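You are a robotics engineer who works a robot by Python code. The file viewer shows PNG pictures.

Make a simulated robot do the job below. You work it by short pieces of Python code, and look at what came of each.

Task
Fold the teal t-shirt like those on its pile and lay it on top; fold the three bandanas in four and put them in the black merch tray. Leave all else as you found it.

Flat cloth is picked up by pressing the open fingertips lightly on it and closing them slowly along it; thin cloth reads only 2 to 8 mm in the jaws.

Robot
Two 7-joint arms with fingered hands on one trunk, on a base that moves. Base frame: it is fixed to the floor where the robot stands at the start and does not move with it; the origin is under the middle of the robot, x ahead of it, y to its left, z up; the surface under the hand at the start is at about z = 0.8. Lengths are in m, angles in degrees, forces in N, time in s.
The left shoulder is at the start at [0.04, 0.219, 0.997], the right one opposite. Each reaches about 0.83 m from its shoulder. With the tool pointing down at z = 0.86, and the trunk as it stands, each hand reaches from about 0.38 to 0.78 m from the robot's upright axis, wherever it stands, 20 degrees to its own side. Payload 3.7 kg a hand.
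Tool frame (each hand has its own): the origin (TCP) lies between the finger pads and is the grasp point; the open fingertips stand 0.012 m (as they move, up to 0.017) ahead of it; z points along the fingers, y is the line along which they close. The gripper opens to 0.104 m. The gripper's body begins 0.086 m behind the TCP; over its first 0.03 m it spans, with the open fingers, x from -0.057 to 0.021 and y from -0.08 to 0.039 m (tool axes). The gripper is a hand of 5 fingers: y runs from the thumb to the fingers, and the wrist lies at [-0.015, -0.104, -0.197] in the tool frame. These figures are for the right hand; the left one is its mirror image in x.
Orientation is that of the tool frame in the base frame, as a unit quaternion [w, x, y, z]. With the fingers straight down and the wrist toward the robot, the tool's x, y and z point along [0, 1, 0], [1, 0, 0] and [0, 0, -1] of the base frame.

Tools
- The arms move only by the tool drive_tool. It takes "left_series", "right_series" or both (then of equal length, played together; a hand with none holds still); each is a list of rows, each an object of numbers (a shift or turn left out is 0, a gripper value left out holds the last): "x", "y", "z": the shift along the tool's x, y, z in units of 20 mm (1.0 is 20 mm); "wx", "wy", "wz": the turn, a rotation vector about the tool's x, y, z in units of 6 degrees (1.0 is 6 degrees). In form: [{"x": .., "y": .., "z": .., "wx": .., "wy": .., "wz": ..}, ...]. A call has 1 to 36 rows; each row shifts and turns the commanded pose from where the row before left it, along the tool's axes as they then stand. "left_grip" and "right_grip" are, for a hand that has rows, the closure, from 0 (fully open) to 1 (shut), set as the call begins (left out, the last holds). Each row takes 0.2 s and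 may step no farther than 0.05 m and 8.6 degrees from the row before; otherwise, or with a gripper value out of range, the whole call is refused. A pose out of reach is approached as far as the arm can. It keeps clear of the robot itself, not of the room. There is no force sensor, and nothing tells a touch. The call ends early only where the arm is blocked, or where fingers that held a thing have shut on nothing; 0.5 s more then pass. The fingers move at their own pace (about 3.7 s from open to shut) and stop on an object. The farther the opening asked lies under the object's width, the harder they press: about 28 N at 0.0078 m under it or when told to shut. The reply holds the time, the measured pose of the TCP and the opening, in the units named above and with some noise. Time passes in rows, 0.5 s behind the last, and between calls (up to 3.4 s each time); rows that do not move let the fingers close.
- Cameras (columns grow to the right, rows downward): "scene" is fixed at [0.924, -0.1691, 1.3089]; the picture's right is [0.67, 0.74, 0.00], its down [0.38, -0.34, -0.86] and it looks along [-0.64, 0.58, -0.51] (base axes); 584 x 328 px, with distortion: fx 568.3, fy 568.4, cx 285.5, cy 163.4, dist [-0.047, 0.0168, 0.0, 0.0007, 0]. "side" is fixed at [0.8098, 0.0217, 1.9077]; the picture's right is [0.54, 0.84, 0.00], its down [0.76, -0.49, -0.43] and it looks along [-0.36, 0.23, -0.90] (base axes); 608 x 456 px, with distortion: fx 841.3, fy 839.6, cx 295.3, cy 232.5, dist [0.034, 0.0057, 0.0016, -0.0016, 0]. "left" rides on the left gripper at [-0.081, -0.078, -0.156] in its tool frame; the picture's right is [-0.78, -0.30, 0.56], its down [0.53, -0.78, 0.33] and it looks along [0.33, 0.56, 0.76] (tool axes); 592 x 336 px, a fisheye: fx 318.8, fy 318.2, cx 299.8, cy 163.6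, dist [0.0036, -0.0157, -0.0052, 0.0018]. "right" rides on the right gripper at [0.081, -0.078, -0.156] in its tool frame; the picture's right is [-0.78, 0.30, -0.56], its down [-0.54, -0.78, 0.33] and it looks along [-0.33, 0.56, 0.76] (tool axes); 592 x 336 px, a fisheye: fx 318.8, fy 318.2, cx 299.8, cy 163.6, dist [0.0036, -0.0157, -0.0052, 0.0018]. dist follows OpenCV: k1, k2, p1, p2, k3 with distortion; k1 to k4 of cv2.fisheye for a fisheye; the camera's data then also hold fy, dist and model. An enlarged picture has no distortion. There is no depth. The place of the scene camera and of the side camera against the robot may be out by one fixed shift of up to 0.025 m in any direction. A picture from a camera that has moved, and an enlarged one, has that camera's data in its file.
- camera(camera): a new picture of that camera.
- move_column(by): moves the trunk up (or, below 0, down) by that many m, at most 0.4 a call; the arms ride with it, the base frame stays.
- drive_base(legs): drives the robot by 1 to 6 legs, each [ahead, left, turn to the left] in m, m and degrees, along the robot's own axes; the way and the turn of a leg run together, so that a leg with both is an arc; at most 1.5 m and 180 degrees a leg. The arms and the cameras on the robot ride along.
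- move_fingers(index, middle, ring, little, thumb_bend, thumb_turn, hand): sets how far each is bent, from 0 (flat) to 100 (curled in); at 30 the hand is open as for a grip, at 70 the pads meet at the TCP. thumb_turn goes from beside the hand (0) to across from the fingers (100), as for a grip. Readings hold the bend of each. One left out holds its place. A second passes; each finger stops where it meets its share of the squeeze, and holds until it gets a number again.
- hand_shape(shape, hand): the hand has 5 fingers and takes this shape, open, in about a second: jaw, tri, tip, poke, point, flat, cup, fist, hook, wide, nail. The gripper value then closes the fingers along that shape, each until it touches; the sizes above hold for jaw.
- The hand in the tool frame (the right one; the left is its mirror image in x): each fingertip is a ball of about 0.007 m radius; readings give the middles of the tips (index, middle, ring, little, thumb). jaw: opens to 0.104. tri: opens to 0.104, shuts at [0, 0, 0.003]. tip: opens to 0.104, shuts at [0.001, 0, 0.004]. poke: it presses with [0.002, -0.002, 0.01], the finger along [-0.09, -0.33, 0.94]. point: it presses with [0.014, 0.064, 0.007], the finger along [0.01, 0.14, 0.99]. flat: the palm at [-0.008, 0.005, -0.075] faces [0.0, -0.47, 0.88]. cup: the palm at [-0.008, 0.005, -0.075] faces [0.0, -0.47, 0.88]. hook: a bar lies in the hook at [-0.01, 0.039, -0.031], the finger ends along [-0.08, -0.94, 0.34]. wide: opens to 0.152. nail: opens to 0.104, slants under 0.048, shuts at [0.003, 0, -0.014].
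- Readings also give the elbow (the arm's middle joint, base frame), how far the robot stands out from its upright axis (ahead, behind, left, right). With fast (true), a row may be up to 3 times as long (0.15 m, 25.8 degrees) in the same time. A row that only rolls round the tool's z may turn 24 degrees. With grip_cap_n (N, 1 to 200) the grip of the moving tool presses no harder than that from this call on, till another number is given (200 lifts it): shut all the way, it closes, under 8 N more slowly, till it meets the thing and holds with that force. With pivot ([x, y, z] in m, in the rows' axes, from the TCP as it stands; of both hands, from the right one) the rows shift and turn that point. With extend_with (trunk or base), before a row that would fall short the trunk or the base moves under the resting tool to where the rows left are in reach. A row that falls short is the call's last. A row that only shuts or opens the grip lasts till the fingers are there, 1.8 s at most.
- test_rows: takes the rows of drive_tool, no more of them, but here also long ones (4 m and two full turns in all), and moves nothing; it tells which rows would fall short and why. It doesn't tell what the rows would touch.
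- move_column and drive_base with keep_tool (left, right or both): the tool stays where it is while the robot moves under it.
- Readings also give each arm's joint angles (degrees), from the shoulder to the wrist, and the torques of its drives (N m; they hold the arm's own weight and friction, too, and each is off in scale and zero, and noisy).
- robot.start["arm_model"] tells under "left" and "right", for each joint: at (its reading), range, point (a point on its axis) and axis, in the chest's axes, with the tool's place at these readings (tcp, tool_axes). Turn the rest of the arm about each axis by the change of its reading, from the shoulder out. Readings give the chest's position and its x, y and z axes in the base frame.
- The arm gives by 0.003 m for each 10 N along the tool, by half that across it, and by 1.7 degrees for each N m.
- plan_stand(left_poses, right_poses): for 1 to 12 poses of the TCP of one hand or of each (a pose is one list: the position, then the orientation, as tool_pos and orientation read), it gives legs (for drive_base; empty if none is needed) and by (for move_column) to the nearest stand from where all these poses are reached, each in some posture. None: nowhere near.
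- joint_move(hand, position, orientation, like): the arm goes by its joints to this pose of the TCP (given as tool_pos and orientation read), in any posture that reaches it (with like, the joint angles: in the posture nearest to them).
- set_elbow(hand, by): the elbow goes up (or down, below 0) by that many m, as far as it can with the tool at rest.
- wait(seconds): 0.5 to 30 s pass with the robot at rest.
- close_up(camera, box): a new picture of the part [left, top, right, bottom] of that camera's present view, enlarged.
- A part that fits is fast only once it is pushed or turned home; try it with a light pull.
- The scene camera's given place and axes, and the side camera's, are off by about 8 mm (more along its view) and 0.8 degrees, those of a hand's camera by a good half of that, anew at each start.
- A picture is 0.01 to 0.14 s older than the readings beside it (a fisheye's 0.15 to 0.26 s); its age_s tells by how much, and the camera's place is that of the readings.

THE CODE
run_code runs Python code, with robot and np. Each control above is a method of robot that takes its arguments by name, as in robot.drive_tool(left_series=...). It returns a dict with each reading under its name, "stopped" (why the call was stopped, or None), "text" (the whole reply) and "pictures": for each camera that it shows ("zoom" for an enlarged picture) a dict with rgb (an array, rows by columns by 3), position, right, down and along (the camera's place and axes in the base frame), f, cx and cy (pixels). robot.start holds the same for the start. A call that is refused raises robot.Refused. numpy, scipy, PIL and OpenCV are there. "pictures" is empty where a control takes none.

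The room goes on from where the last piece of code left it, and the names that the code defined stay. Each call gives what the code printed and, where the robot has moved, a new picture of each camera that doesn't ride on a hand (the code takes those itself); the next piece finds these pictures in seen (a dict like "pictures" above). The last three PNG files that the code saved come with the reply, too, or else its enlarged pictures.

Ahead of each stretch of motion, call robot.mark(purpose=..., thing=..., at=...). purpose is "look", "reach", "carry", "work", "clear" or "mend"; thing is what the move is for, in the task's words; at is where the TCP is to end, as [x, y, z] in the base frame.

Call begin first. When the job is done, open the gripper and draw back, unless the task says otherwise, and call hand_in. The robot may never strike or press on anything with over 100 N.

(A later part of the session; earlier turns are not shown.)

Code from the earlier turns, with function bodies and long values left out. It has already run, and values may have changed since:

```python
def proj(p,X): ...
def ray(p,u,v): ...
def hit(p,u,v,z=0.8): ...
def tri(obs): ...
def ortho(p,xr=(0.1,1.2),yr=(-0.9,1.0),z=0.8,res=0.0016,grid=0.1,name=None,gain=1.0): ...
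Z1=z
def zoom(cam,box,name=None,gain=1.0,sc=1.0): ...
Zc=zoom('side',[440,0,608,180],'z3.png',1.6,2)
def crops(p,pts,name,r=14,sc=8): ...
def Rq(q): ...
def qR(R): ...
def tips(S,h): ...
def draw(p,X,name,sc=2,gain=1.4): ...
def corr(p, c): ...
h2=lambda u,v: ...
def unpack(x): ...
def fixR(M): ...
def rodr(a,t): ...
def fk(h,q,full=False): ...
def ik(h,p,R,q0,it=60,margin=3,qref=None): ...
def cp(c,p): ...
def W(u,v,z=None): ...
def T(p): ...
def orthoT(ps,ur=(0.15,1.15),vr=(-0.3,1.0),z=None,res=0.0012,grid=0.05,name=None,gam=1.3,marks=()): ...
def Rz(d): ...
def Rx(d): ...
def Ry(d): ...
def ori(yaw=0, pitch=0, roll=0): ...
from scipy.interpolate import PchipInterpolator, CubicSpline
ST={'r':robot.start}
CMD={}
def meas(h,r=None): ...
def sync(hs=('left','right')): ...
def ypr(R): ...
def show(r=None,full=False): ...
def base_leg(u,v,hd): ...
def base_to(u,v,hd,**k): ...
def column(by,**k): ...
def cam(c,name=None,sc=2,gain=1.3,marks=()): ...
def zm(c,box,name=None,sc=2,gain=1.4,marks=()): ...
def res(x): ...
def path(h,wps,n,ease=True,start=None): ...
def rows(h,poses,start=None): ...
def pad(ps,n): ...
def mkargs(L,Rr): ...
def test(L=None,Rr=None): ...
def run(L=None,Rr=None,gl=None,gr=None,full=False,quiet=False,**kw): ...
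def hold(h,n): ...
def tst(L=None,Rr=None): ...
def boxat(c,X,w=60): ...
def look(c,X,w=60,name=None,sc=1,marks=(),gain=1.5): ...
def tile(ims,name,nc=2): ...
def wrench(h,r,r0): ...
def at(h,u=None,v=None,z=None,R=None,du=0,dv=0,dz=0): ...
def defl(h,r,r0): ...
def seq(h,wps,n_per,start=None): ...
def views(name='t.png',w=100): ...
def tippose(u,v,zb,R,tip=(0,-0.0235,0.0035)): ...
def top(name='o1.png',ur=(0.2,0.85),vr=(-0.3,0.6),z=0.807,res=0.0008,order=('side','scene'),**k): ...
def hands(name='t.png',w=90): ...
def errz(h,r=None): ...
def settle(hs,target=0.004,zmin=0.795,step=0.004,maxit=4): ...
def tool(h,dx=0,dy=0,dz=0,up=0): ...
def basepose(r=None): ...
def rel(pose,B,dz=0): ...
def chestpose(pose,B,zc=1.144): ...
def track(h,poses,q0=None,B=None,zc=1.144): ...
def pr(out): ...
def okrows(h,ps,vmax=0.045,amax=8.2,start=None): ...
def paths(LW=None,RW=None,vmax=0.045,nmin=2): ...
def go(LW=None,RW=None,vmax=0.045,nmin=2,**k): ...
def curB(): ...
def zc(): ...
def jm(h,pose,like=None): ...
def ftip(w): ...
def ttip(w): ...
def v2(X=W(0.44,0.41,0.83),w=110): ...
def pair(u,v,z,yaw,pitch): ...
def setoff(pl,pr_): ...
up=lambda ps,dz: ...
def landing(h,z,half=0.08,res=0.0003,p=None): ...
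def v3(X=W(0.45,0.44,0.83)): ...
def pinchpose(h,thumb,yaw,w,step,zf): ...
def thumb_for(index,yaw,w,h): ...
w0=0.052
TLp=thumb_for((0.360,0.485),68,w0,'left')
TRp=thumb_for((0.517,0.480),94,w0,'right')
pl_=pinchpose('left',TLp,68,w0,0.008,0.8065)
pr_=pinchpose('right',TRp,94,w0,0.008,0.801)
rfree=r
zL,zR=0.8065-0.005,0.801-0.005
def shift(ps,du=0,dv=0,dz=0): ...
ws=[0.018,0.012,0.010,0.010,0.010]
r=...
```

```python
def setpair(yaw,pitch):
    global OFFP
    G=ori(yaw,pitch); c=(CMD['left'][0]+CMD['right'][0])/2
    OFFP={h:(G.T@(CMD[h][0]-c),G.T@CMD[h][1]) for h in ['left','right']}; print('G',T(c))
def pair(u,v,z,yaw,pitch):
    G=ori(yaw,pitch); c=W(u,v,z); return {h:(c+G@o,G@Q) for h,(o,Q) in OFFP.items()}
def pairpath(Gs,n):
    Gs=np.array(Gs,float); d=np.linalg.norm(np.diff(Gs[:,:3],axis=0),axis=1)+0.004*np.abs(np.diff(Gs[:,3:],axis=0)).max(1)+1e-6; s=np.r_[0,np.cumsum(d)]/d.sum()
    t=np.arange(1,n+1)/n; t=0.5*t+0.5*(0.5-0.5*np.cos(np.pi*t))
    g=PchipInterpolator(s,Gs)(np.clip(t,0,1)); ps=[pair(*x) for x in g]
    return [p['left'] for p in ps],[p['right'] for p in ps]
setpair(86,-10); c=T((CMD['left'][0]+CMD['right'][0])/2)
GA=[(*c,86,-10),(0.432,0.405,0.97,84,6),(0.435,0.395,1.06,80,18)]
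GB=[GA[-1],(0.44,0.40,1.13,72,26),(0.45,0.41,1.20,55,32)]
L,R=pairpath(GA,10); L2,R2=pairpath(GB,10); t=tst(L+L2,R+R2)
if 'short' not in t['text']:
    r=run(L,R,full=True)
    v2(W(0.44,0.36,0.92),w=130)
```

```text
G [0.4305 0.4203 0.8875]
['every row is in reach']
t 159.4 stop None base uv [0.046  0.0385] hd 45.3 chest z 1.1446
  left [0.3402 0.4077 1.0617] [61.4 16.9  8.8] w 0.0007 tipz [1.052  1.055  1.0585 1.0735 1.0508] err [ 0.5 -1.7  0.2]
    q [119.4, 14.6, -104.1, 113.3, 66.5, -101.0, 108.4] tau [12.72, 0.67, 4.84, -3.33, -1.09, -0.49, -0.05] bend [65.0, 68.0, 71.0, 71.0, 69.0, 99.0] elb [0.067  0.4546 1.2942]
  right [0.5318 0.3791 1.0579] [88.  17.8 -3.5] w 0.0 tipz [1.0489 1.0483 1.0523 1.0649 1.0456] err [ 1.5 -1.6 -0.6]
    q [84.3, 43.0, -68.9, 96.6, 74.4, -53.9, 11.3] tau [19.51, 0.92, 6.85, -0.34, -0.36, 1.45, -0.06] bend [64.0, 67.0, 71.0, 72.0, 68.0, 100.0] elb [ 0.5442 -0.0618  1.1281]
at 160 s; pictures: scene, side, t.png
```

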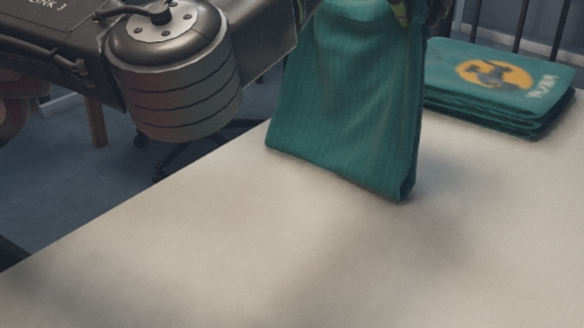

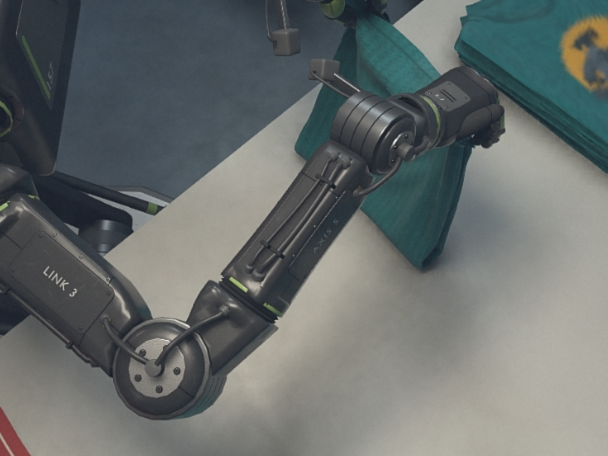

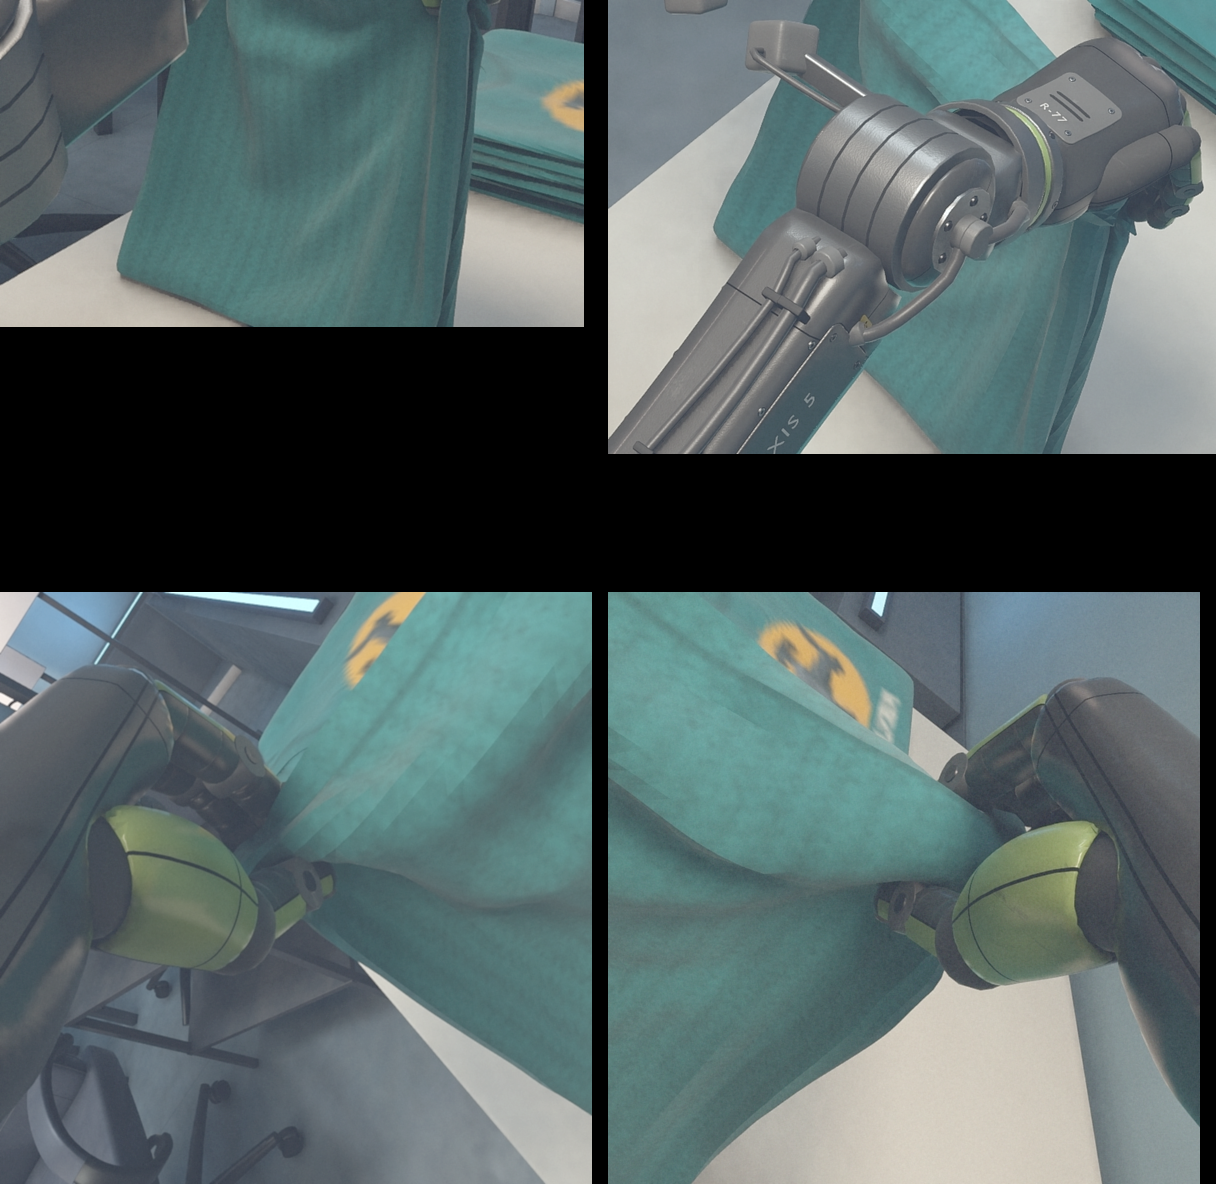

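```python
L2,R2=pairpath(GB,11); r=run(L2,R2,full=True)
zs=zm('scene',[365,20,584,150]); zd=zm('side',[440,0,608,170])
for z in [0.85,0.86]:
    pass
k=dict(ur=(0.28,0.76),vr=(0.55,1.0),res=0.0008,grid=0.02)
tile([orthoT(zs,z=0.855,**k),orthoT(zd,z=0.855,**k),orthoT(cp('scene',Z1),z=0.865,**k),orthoT(cp('side',Zc),z=0.865,**k)],'o1.png')
```

```text
t 163.7 stop None base uv [0.046  0.0385] hd 45.3 chest z 1.1442
  left [0.3698 0.4617 1.2015] [34.4 29.8 14. ] w 0.0005 tipz [1.1955 1.1976 1.2001 1.2153 1.1899] err [ 0.3 -1.3  0.6]
    q [128.9, 29.4, -99.8, 111.7, 56.5, -79.5, 75.4] tau [12.13, 0.12, 5.73, -4.48, -1.31, 0.02, -0.11] bend [64.0, 69.0, 71.0, 71.0, 70.0, 99.0] elb [-0.0232  0.474   1.322 ]
  right [0.5314 0.3547 1.1993] [64.3 31.5 -6.2] w 0.0 tipz [1.1916 1.1922 1.1953 1.2069 1.1845] err [ 1.  -2.3  0.2]
    q [97.0, 42.1, -65.2, 109.1, 50.0, -73.2, 47.3] tau [18.15, -0.85, 6.02, -1.68, -0.73, 0.79, 0.16] bend [64.0, 65.0, 71.0, 72.0, 68.0, 100.0] elb [ 0.5416 -0.0594  1.1831]
at 164 s; pictures: scene, side, o1.png
```

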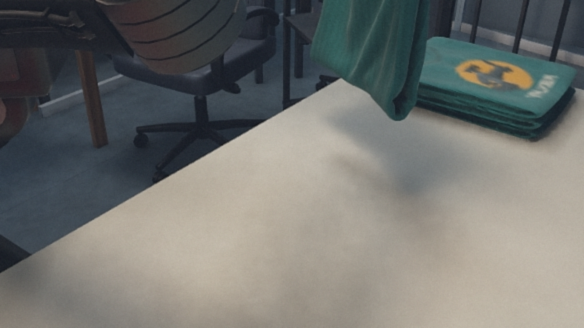

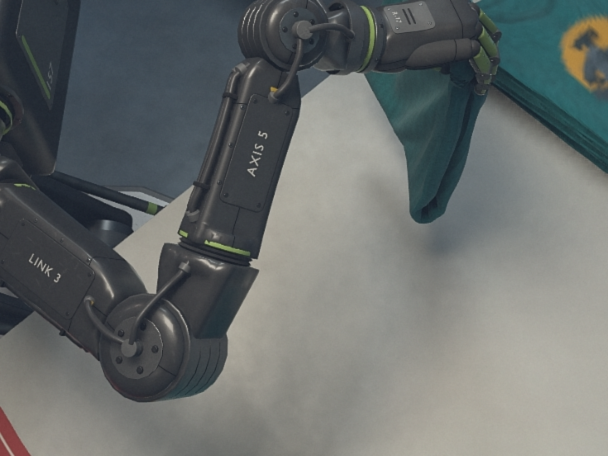

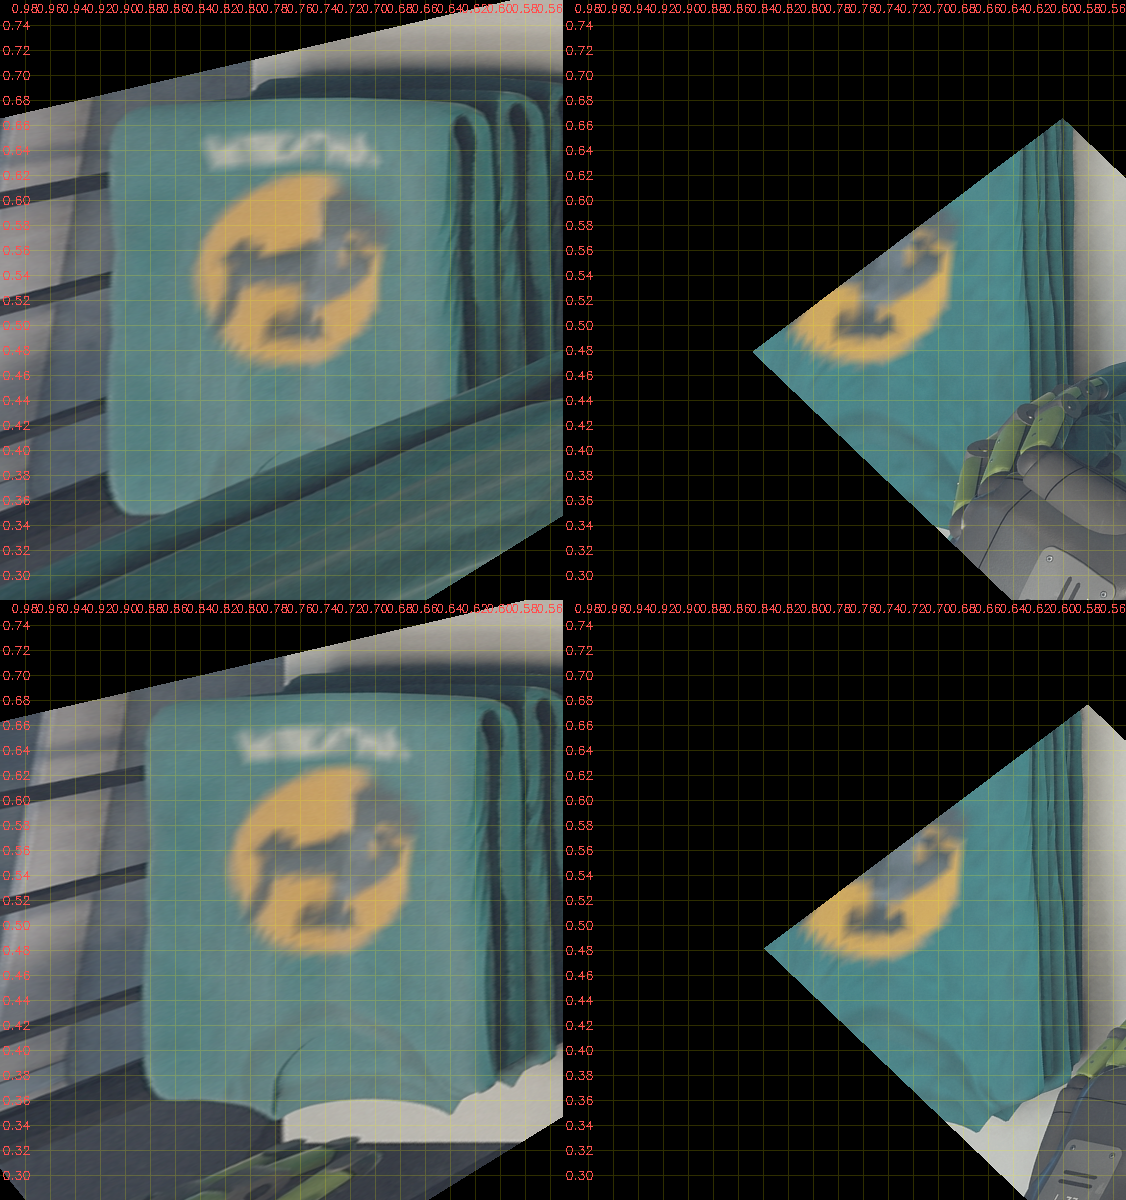

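```python
r=base_to(-0.03,0.51,20); show(full=True)
c=T((CMD['left'][0]+CMD['right'][0])/2); yaw=55+curB()[2]-45.3; print(c,yaw)
GC=[(*c,yaw,32),(0.60,0.745,1.195,12,34),(0.672,0.765,1.16,-1.5,36),(0.668,0.765,1.115,-1.5,36)]
GD=[GC[-1],(0.61,0.765,1.05,-1.5,36),(0.53,0.765,0.98,-1.5,38)]
GE=[GD[-1],(0.46,0.765,0.925,-1.5,40),(0.42,0.765,0.90,-1.5,40)]
print(np.linalg.norm(pair(*GC[0])['left'][0]-CMD['left'][0]))
L,R=pairpath(GC,14); L2,R2=pairpath(GD,10); L3,R3=pairpath(GE,8); t=tst(L+L2+L3,R+R2+R3)
for ps in [GC[2],GC[3],GD[1],GD[2],GE[2]]:
    q=track('left',[pair(*ps)['left']],B=curB(),zc=zc())[0][0]; tt,Rb=basepose(); print(np.round(q),T(tt+Rb@fk('left',q,True)[3][3]+[0,0,zc()]))
```

```text
t 167.6 stop None base uv [-0.0228  0.503 ] hd 19.1 chest z 1.1443
  left [0.4583 0.741  1.2011] [ 8.2 29.8 14. ] w 0.0 tipz [1.1951 1.1968 1.1997 1.2149 1.1894] err [0. 0. 0.]
  right [0.5569 0.5739 1.1986] [38.1 31.4 -6.3] w 0.0 tipz [1.1913 1.1915 1.1939 1.2063 1.1839] err [0. 0. 0.]
t 167.6 stop None base uv [-0.0228  0.503 ] hd 19.1 chest z 1.1443
  left [0.4583 0.741  1.2011] [ 8.2 29.8 14. ] w 0.0 tipz [1.1951 1.1968 1.1997 1.2149 1.1894] err [0. 0. 0.]
    q [128.8, 29.4, -99.9, 111.8, 56.5, -79.6, 75.6] tau [12.72, 0.04, 5.87, -4.05, -1.31, -0.06, -0.03] bend [64.0, 69.0, 71.0, 71.0, 70.0, 98.0] elb [0.1116 0.9248 1.3211]
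  right [0.5569 0.5739 1.1986] [38.1 31.4 -6.3] w 0.0 tipz [1.1913 1.1915 1.1939 1.2063 1.1839] err [0. 0. 0.]
    q [96.9, 42.0, -65.3, 109.0, 50.0, -73.1, 47.2] tau [17.31, 0.23, 6.4, -1.53, -0.76, 0.8, 0.07] bend [65.0, 65.0, 70.0, 72.0, 68.0, 100.0] elb [0.3816 0.1978 1.1829]
[0.5076 0.6574 1.1999] 28.799999999999997
0.0007806928814315455
['every row is in reach']
[ 99.  22. -82.  46.  96. -32. -21.] [0.1929 0.9112 1.1951]
[ 97.  25. -89.  52.  96. -25. -17.] [0.1838 0.9254 1.182 ]
[ 100.   37. -106.   76.   66.  -13.   23.] [0.1329 0.9726 1.1872]
[ 86.  52. -97.  97.  19. -18.  57.] [0.0657 1.0138 1.1278]
[ 62.  67. -87. 114. -23. -21.  85.] [-0.0294  1.0308  1.0791]
at 168 s; pictures: scene, side
```

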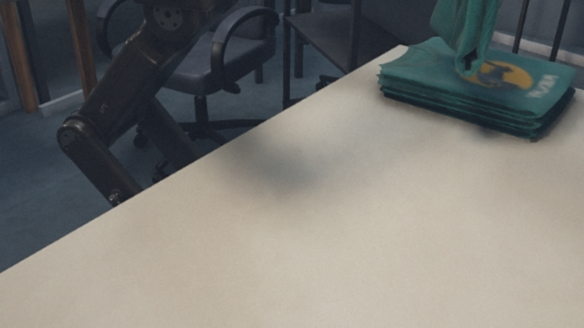

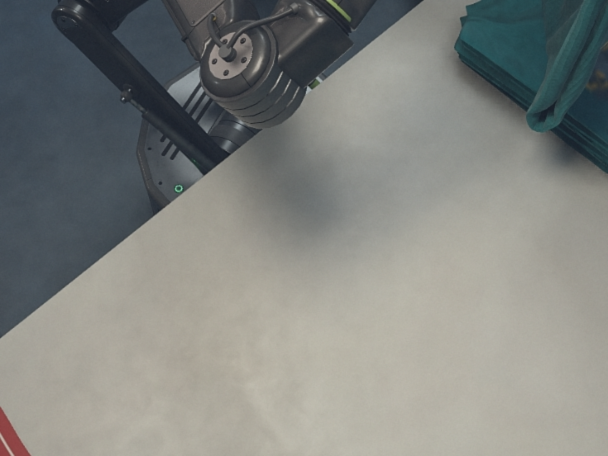

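```python
GC=[(*c,yaw,32),(0.60,0.745,1.195,12,30),(0.665,0.765,1.165,-1.5,28),(0.672,0.765,1.135,-1.5,28)]
L,R=pairpath(GC,16); t=tst(L,R)
if 'short' not in t['text']:
    r=run(L,R,full=True)
    zs=zm('scene',[340,0,584,160],'a.png'); tile([draw(cam('left'),[],None,1),draw(cam('right'),[],None,1)],'t.png')
```

```text
['every row is in reach']
t 173.6 stop None base uv [-0.0228  0.5031] hd 19.1 chest z 1.1436
  left [0.6726 0.8623 1.1362] [-21.1  26.5  12.3] w 0.0 tipz [1.1296 1.1306 1.1347 1.1494 1.1246] err [0.7 1.  0.1]
    q [100.5, 18.2, -85.0, 39.7, 100.5, -38.9, -23.5] tau [19.52, 0.22, 4.52, -0.59, -0.04, 1.1, -0.05] bend [64.0, 70.0, 71.0, 71.0, 70.0, 98.0] elb [0.2034 0.8947 1.202 ]
  right [0.6717 0.6682 1.1345] [ 7.7 27.9 -5.5] w 0.0 tipz [1.1263 1.1268 1.1306 1.1421 1.1204] err [-0.4 -0.5  0.6]
    q [96.9, 9.4, -77.6, 65.1, 29.3, -81.1, 63.5] tau [23.66, 0.63, 5.43, -0.65, -0.95, 0.46, -0.04] bend [66.0, 64.0, 72.0, 72.0, 68.0, 100.0] elb [0.3931 0.3769 1.1871]
at 175 s; pictures: scene, side, a.png, t.png
```

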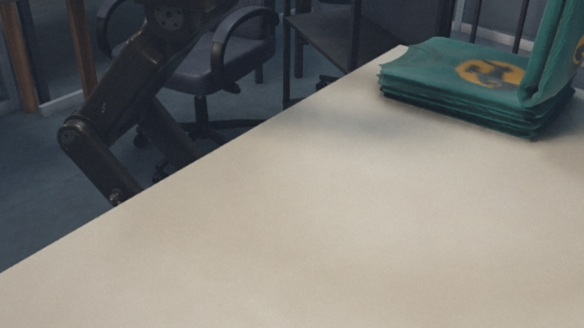

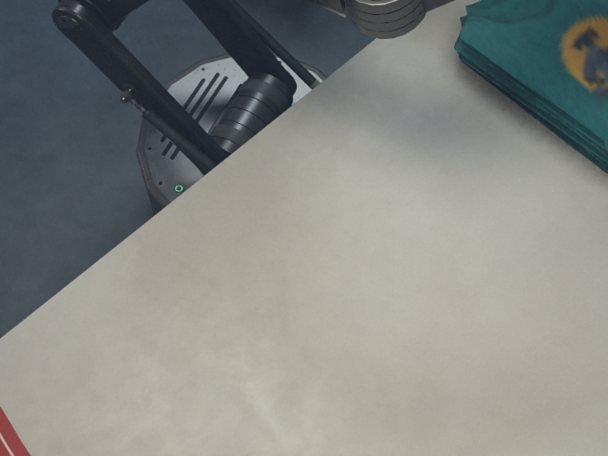

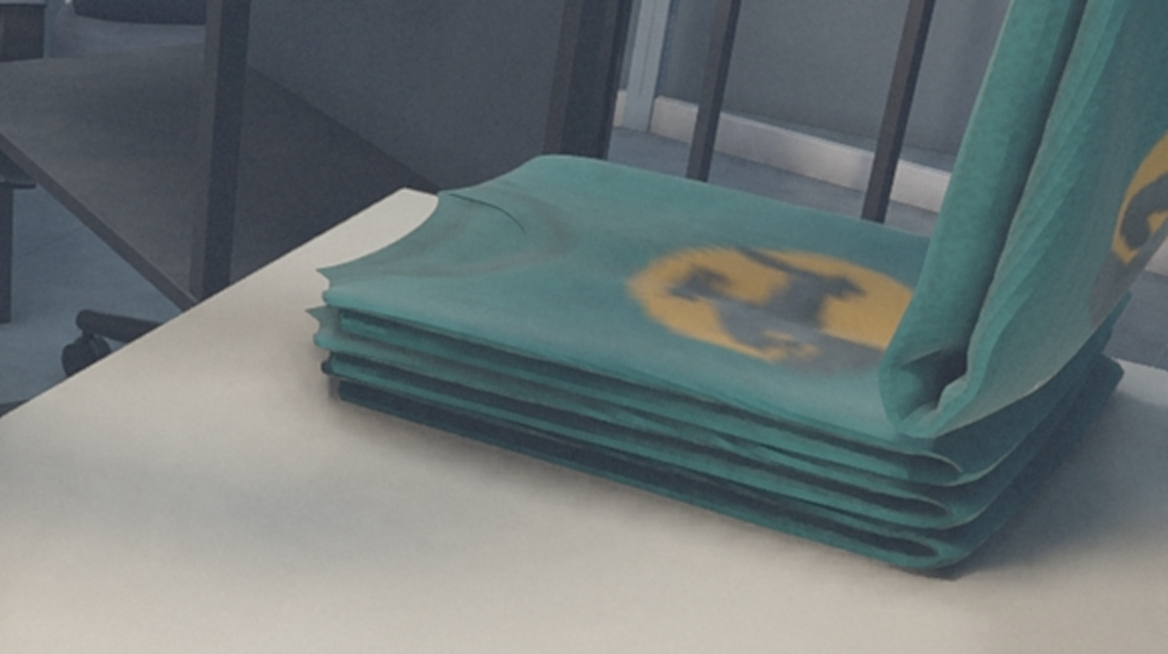

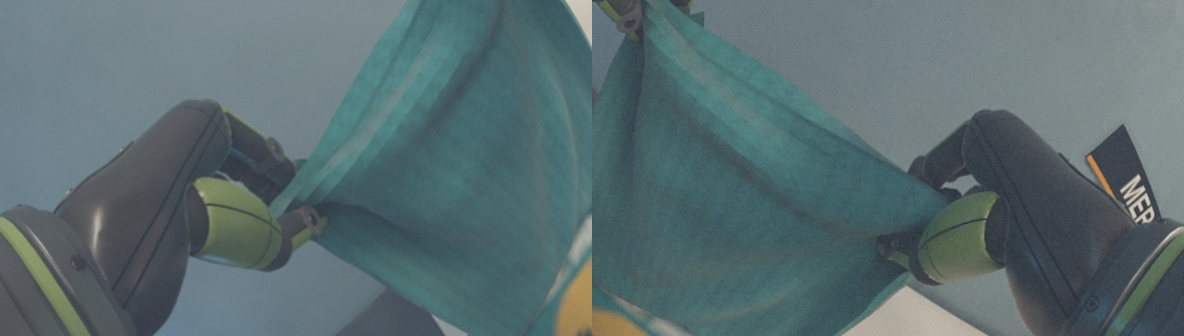

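```python
GD=[GC[-1],(0.625,0.765,1.114,-1.5,28),(0.57,0.765,1.066,-1.5,28)]
L,R=pairpath(GD,8); t=tst(L,R); r=run(L,R,full=True)
keep={h:CMD[h] for h in CMD}
r=base_to(-0.13,0.50,17,keep_tool='both'); show(full=True)
zs=zm('scene',[340,0,584,160],'a.png')
```

```text
['every row is in reach']
t 177.8 stop None base uv [-0.0228  0.5031] hd 19.1 chest z 1.1441
  left [0.5709 0.8609 1.0668] [-21.2  26.2  11.7] w 0.0 tipz [1.0601 1.0611 1.0651 1.0797 1.0553] err [ 1.  -0.5 -0.3]
    q [102.4, 42.1, -99.3, 83.0, 78.5, -27.9, 11.2] tau [16.52, -1.21, 7.6, -1.59, -0.4, 0.87, -0.02] bend [64.0, 70.0, 71.0, 71.0, 70.0, 98.0] elb [0.1105 0.9873 1.195 ]
  right [0.5699 0.6681 1.0653] [ 7.5 27.6 -5.9] w 0.0 tipz [1.057  1.0576 1.0617 1.0732 1.0513] err [-0.3 -0.5  0.4]
    q [90.6, 13.2, -81.6, 91.4, 25.0, -98.0, 78.7] tau [20.64, -0.47, 5.94, -0.77, -0.9, 0.06, 0.08] bend [66.0, 64.0, 72.0, 72.0, 68.0, 100.0] elb [0.3995 0.3572 1.151 ]
t 180.8 stop None base uv [-0.1309  0.4981] hd 16.9 chest z 1.1452
  left [0.5668 0.8631 1.0673] [-21.2  26.4  12.1] w 0.0 tipz [1.0606 1.0616 1.0657 1.0804 1.0557] err [0. 0. 0.]
  right [0.5659 0.6704 1.0647] [ 7.4 27.6 -5.3] w 0.0 tipz [1.0564 1.0569 1.0608 1.0722 1.0506] err [0. 0. 0.]
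t 180.8 stop None base uv [-0.1309  0.4981] hd 16.9 chest z 1.1452
  left [0.5668 0.8631 1.0673] [-21.2  26.4  12.1] w 0.0 tipz [1.0606 1.0616 1.0657 1.0804 1.0557] err [0. 0. 0.]
    q [94.7, 23.8, -88.2, 46.5, 98.6, -31.4, -21.1] tau [19.09, 0.22, 5.32, -0.5, -0.08, 1.07, -0.01] bend [64.0, 70.0, 71.0, 71.0, 70.0, 98.0] elb [0.0923 0.91   1.171 ]
  right [0.5659 0.6704 1.0647] [ 7.4 27.6 -5.3] w 0.0 tipz [1.0564 1.0569 1.0608 1.0722 1.0506] err [0. 0. 0.]
    q [90.6, 6.7, -80.9, 63.5, 24.8, -76.5, 68.7] tau [23.49, 0.54, 5.61, -0.32, -0.83, 0.19, 0.04] bend [66.0, 64.0, 72.0, 72.0, 68.0, 100.0] elb [0.2776 0.3749 1.1518]
at 181 s; pictures: scene, side, a.png
```

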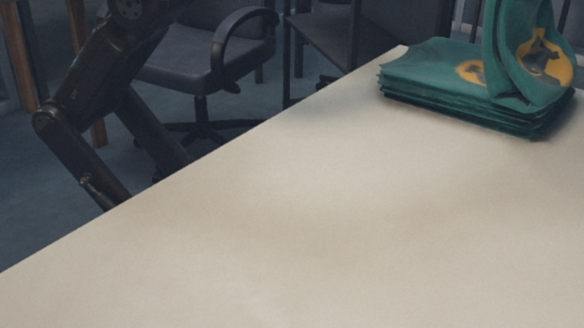

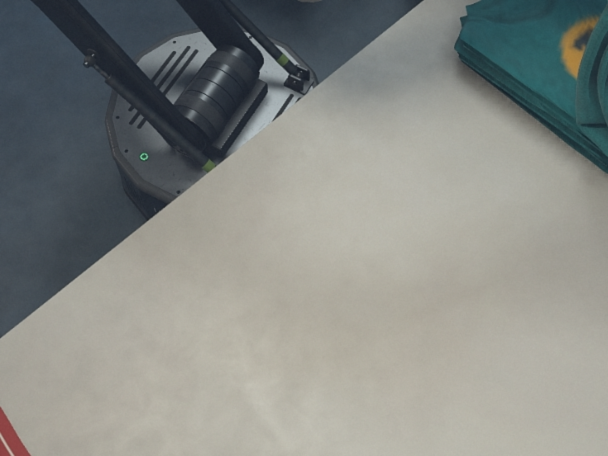

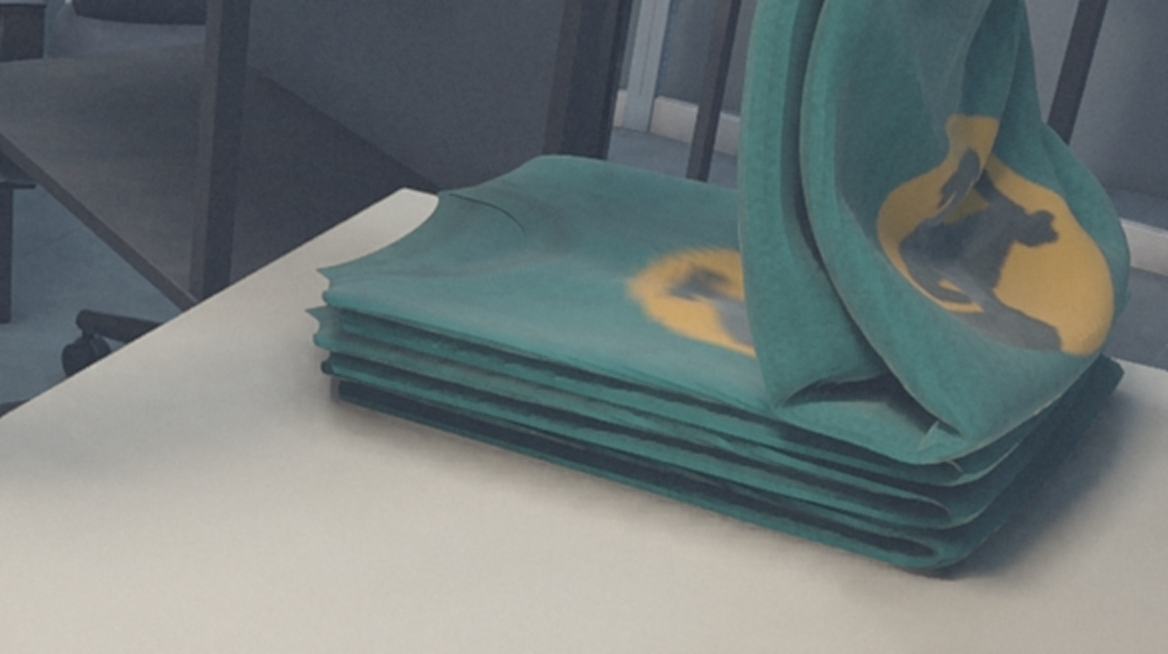

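```python
c=T((CMD['left'][0]+CMD['right'][0])/2)
GD=[(*c,-1.5,28),(0.525,0.765,1.022,-1.5,29),(0.485,0.765,0.978,-1.5,30)]
L,R=pairpath(GD,7); t=tst(L,R); r=run(L,R,quiet=True); print(T(r['left_elbow']))
r=base_to(-0.225,0.50,15,keep_tool='both')
c=T((CMD['left'][0]+CMD['right'][0])/2)
GE=[(*c,-1.5,30),(0.445,0.765,0.935,-1.5,34),(0.42,0.765,0.91,-1.5,38)]
L,R=pairpath(GE,7); t=tst(L,R)
if 'short' not in t['text']: r=run(L,R,full=True)
zs=zm('scene',[340,0,584,160],'a.png'); zd=zm('side',[420,0,608,170],'b.png')
tile([draw(cam('left'),[],None,1),draw(cam('right'),[],None,1)],'t.png')
```

```text
['every row is in reach']
[0.0193 0.9805 1.142 ]
t 186.0 stop None base uv [-0.2272  0.5   ] hd 14.6 chest z 1.1451
  left [0.4874 0.8571 0.9783] [-21.7  28.3  12.8] w 0.0 tipz [0.972  0.973  0.9769 0.9916 0.9665] err [0. 0. 0.]
  right [0.487  0.6649 0.9765] [ 7.  29.5 -5.8] w 0.0 tipz [0.9685 0.9692 0.9727 0.9841 0.9621] err [0. 0. 0.]
['every row is in reach']
t 188.2 stop None base uv [-0.2271  0.4999] hd 14.6 chest z 1.145
  left [0.4183 0.8607 0.9112] [-23.4  35.4  16.3] w 0.0 tipz [0.9063 0.9074 0.9108 0.9253 0.8995] err [-1.4 -0.7  0.6]
    q [66.0, 40.0, -74.6, 72.9, 40.8, -12.0, 19.2] tau [16.51, 2.15, 6.59, 1.2, -0.12, 0.8, -0.09] bend [64.0, 70.0, 71.0, 71.0, 70.0, 98.0] elb [-0.0666  0.9635  1.0462]
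  right [0.4198 0.6681 0.9099] [ 8.3 37.4 -7.4] w 0.0 tipz [0.9032 0.9044 0.9061 0.9174 0.8944] err [-0.5 -0.6  0.5]
    q [74.2, 5.8, -93.6, 73.4, 0.1, -79.8, 91.0] tau [20.85, -1.3, 5.95, -0.05, -0.76, -0.28, 0.01] bend [66.0, 64.0, 72.0, 72.0, 68.0, 100.0] elb [0.1655 0.3629 1.058 ]
at 189 s; pictures: scene, side, a.png, b.png, t.png
```

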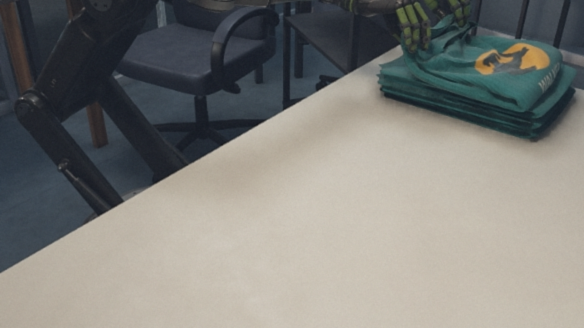

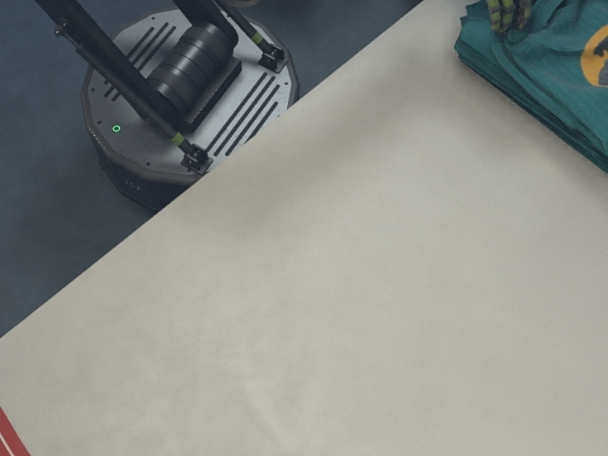

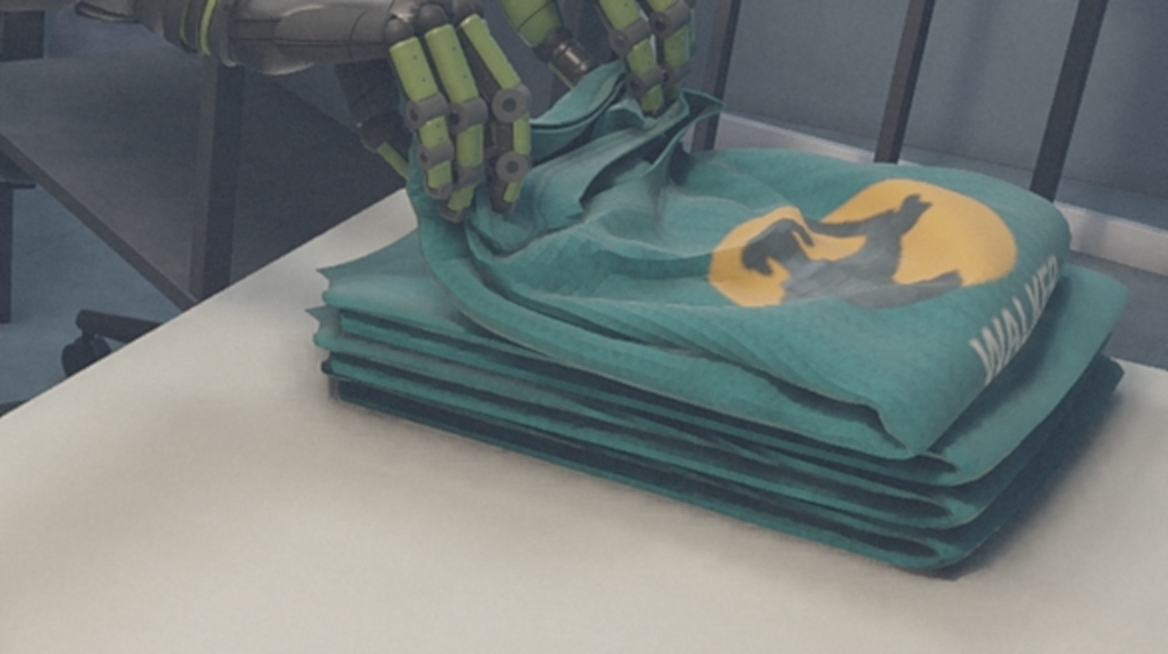

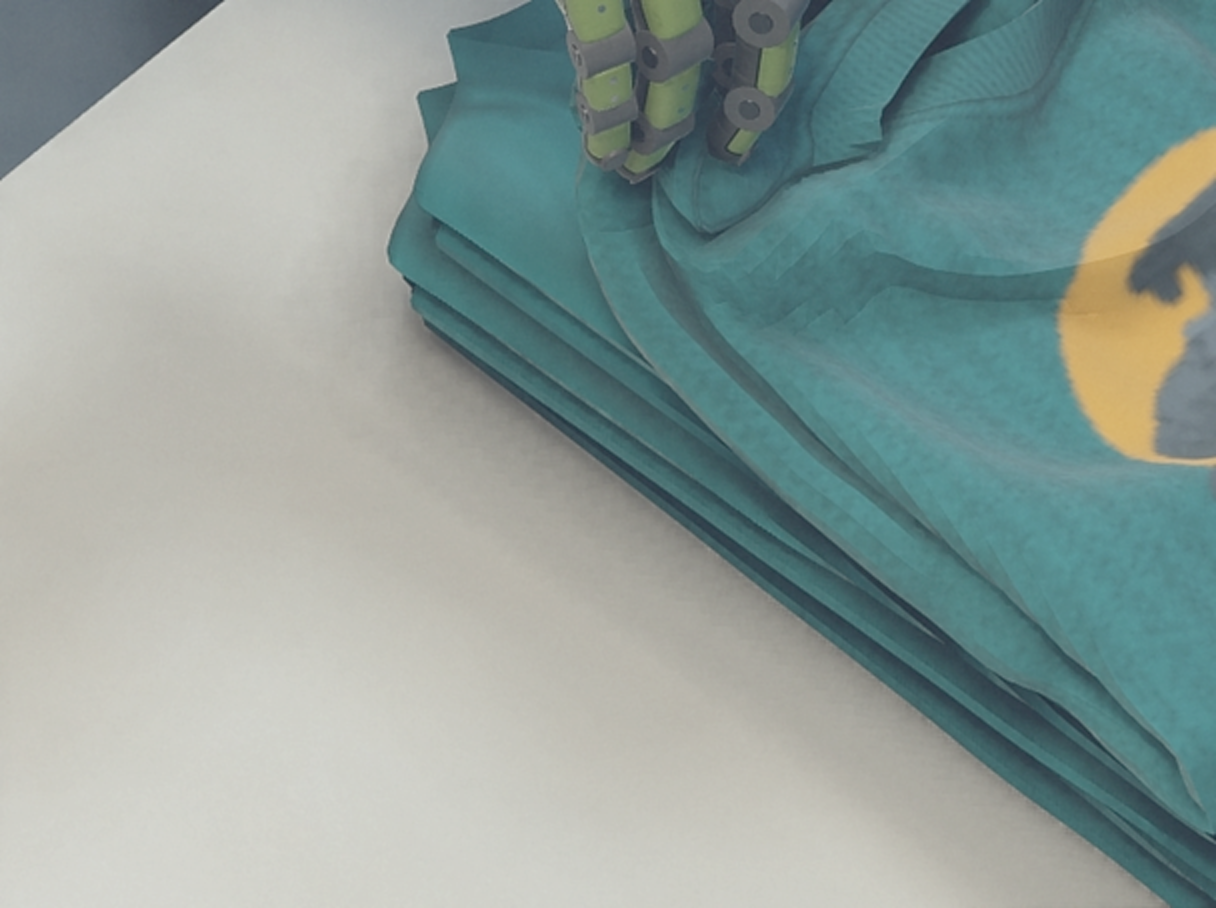

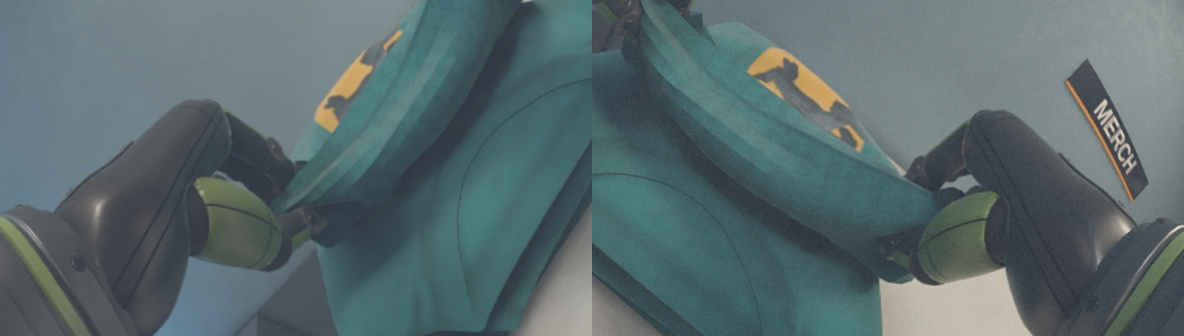

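```python
def pile_ortho(z=0.885,name='o1.png'):
    zs=zm('scene',[350,0,584,150]); zd=zm('side',[430,0,608,170])
    k=dict(ur=(0.28,0.76),vr=(0.55,1.0),res=0.0008,grid=0.05)
    tile([orthoT(zs,z=z,**k),orthoT(zd,z=z,**k)],name); return zs,zd
zs,zd=pile_ortho()
zs2=zm('scene',[340,0,584,160]); zd2=zm('side',[420,0,608,170])
for pa,pb in [((583,214),(880,143)),((505,255),(705,233)),((755,270),(1160,305)),((710,280),(1062,330))]:
    X,e=tri([(zs2,)+h2(*pa),(zd2,)+h2(*pb)]); print(T(X),e)
print(T(tips(ST['r'],'right')),T(tips(ST['r'],'left')))
```

```text
[0.4595 0.6958 0.9032] [0.0, 0.0]
[0.4437 0.6443 0.8942] [0.001, 0.001]
[0.5408 0.7209 0.8865] [0.0022, 0.0022]
[0.5281 0.6948 0.8866] [0.0014, 0.0014]
[[0.4283 0.6744 0.9102]
 [0.4329 0.6644 0.9114]
 [0.419  0.64   0.9131]
 [0.4168 0.6264 0.9244]
 [0.4121 0.6641 0.9014]] [[0.4283 0.8504 0.9133]
 [0.4289 0.8689 0.9144]
 [0.4249 0.8863 0.9178]
 [0.4227 0.9001 0.9323]
 [0.4135 0.8529 0.9065]]
at 189 s; pictures: o1.png
```

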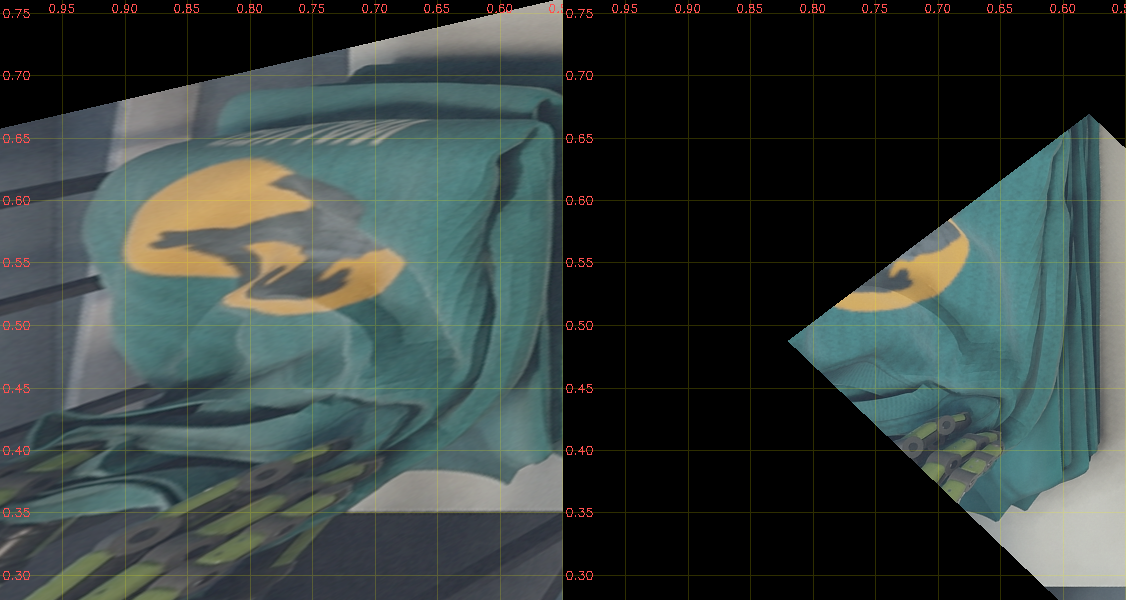

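```python
r=run(seq('left',[at('left',u=0.405,dv=0.009,z=0.894,R=ori(-14,26,6))],6),seq('right',[at('right',u=0.405,dv=-0.009,z=0.888,R=ori(6,26,-3))],6),full=True)
zs=zm('scene',[340,0,584,160],'a.png'); zd=zm('side',[420,0,608,170],'b.png')
tile([draw(cam('left'),[],None,1),draw(cam('right'),[],None,1)],'t.png')
```

```text
t 191.0 stop None base uv [-0.2271  0.4999] hd 14.6 chest z 1.1443
  left [0.4037 0.8697 0.895 ] [-14.2  26.2   6.2] w 0.0 tipz [0.8889 0.8883 0.891  0.9044 0.8838] err [-1.3 -0.7  1. ]
    q [75.4, 40.9, -87.3, 71.9, 57.9, -18.1, 19.9] tau [16.21, 2.7, 6.05, -1.43, -0.36, 0.48, -0.17] bend [64.0, 70.0, 71.0, 71.0, 70.0, 98.0] elb [-0.058  0.969  1.082]
  right [0.4043 0.6602 0.8889] [ 5.8 26.1 -2.8] w 0.0 tipz [0.8805 0.8806 0.884  0.8949 0.875 ] err [-0.7  0.5  0.9]
    q [73.0, 8.5, -88.4, 76.2, 10.2, -78.6, 87.0] tau [19.61, 0.89, 4.78, 0.6, -0.54, -0.73, -0.16] bend [66.0, 64.0, 72.0, 72.0, 68.0, 100.0] elb [0.1673 0.3473 1.053 ]
at 192 s; pictures: scene, side, a.png, b.png, t.png
```

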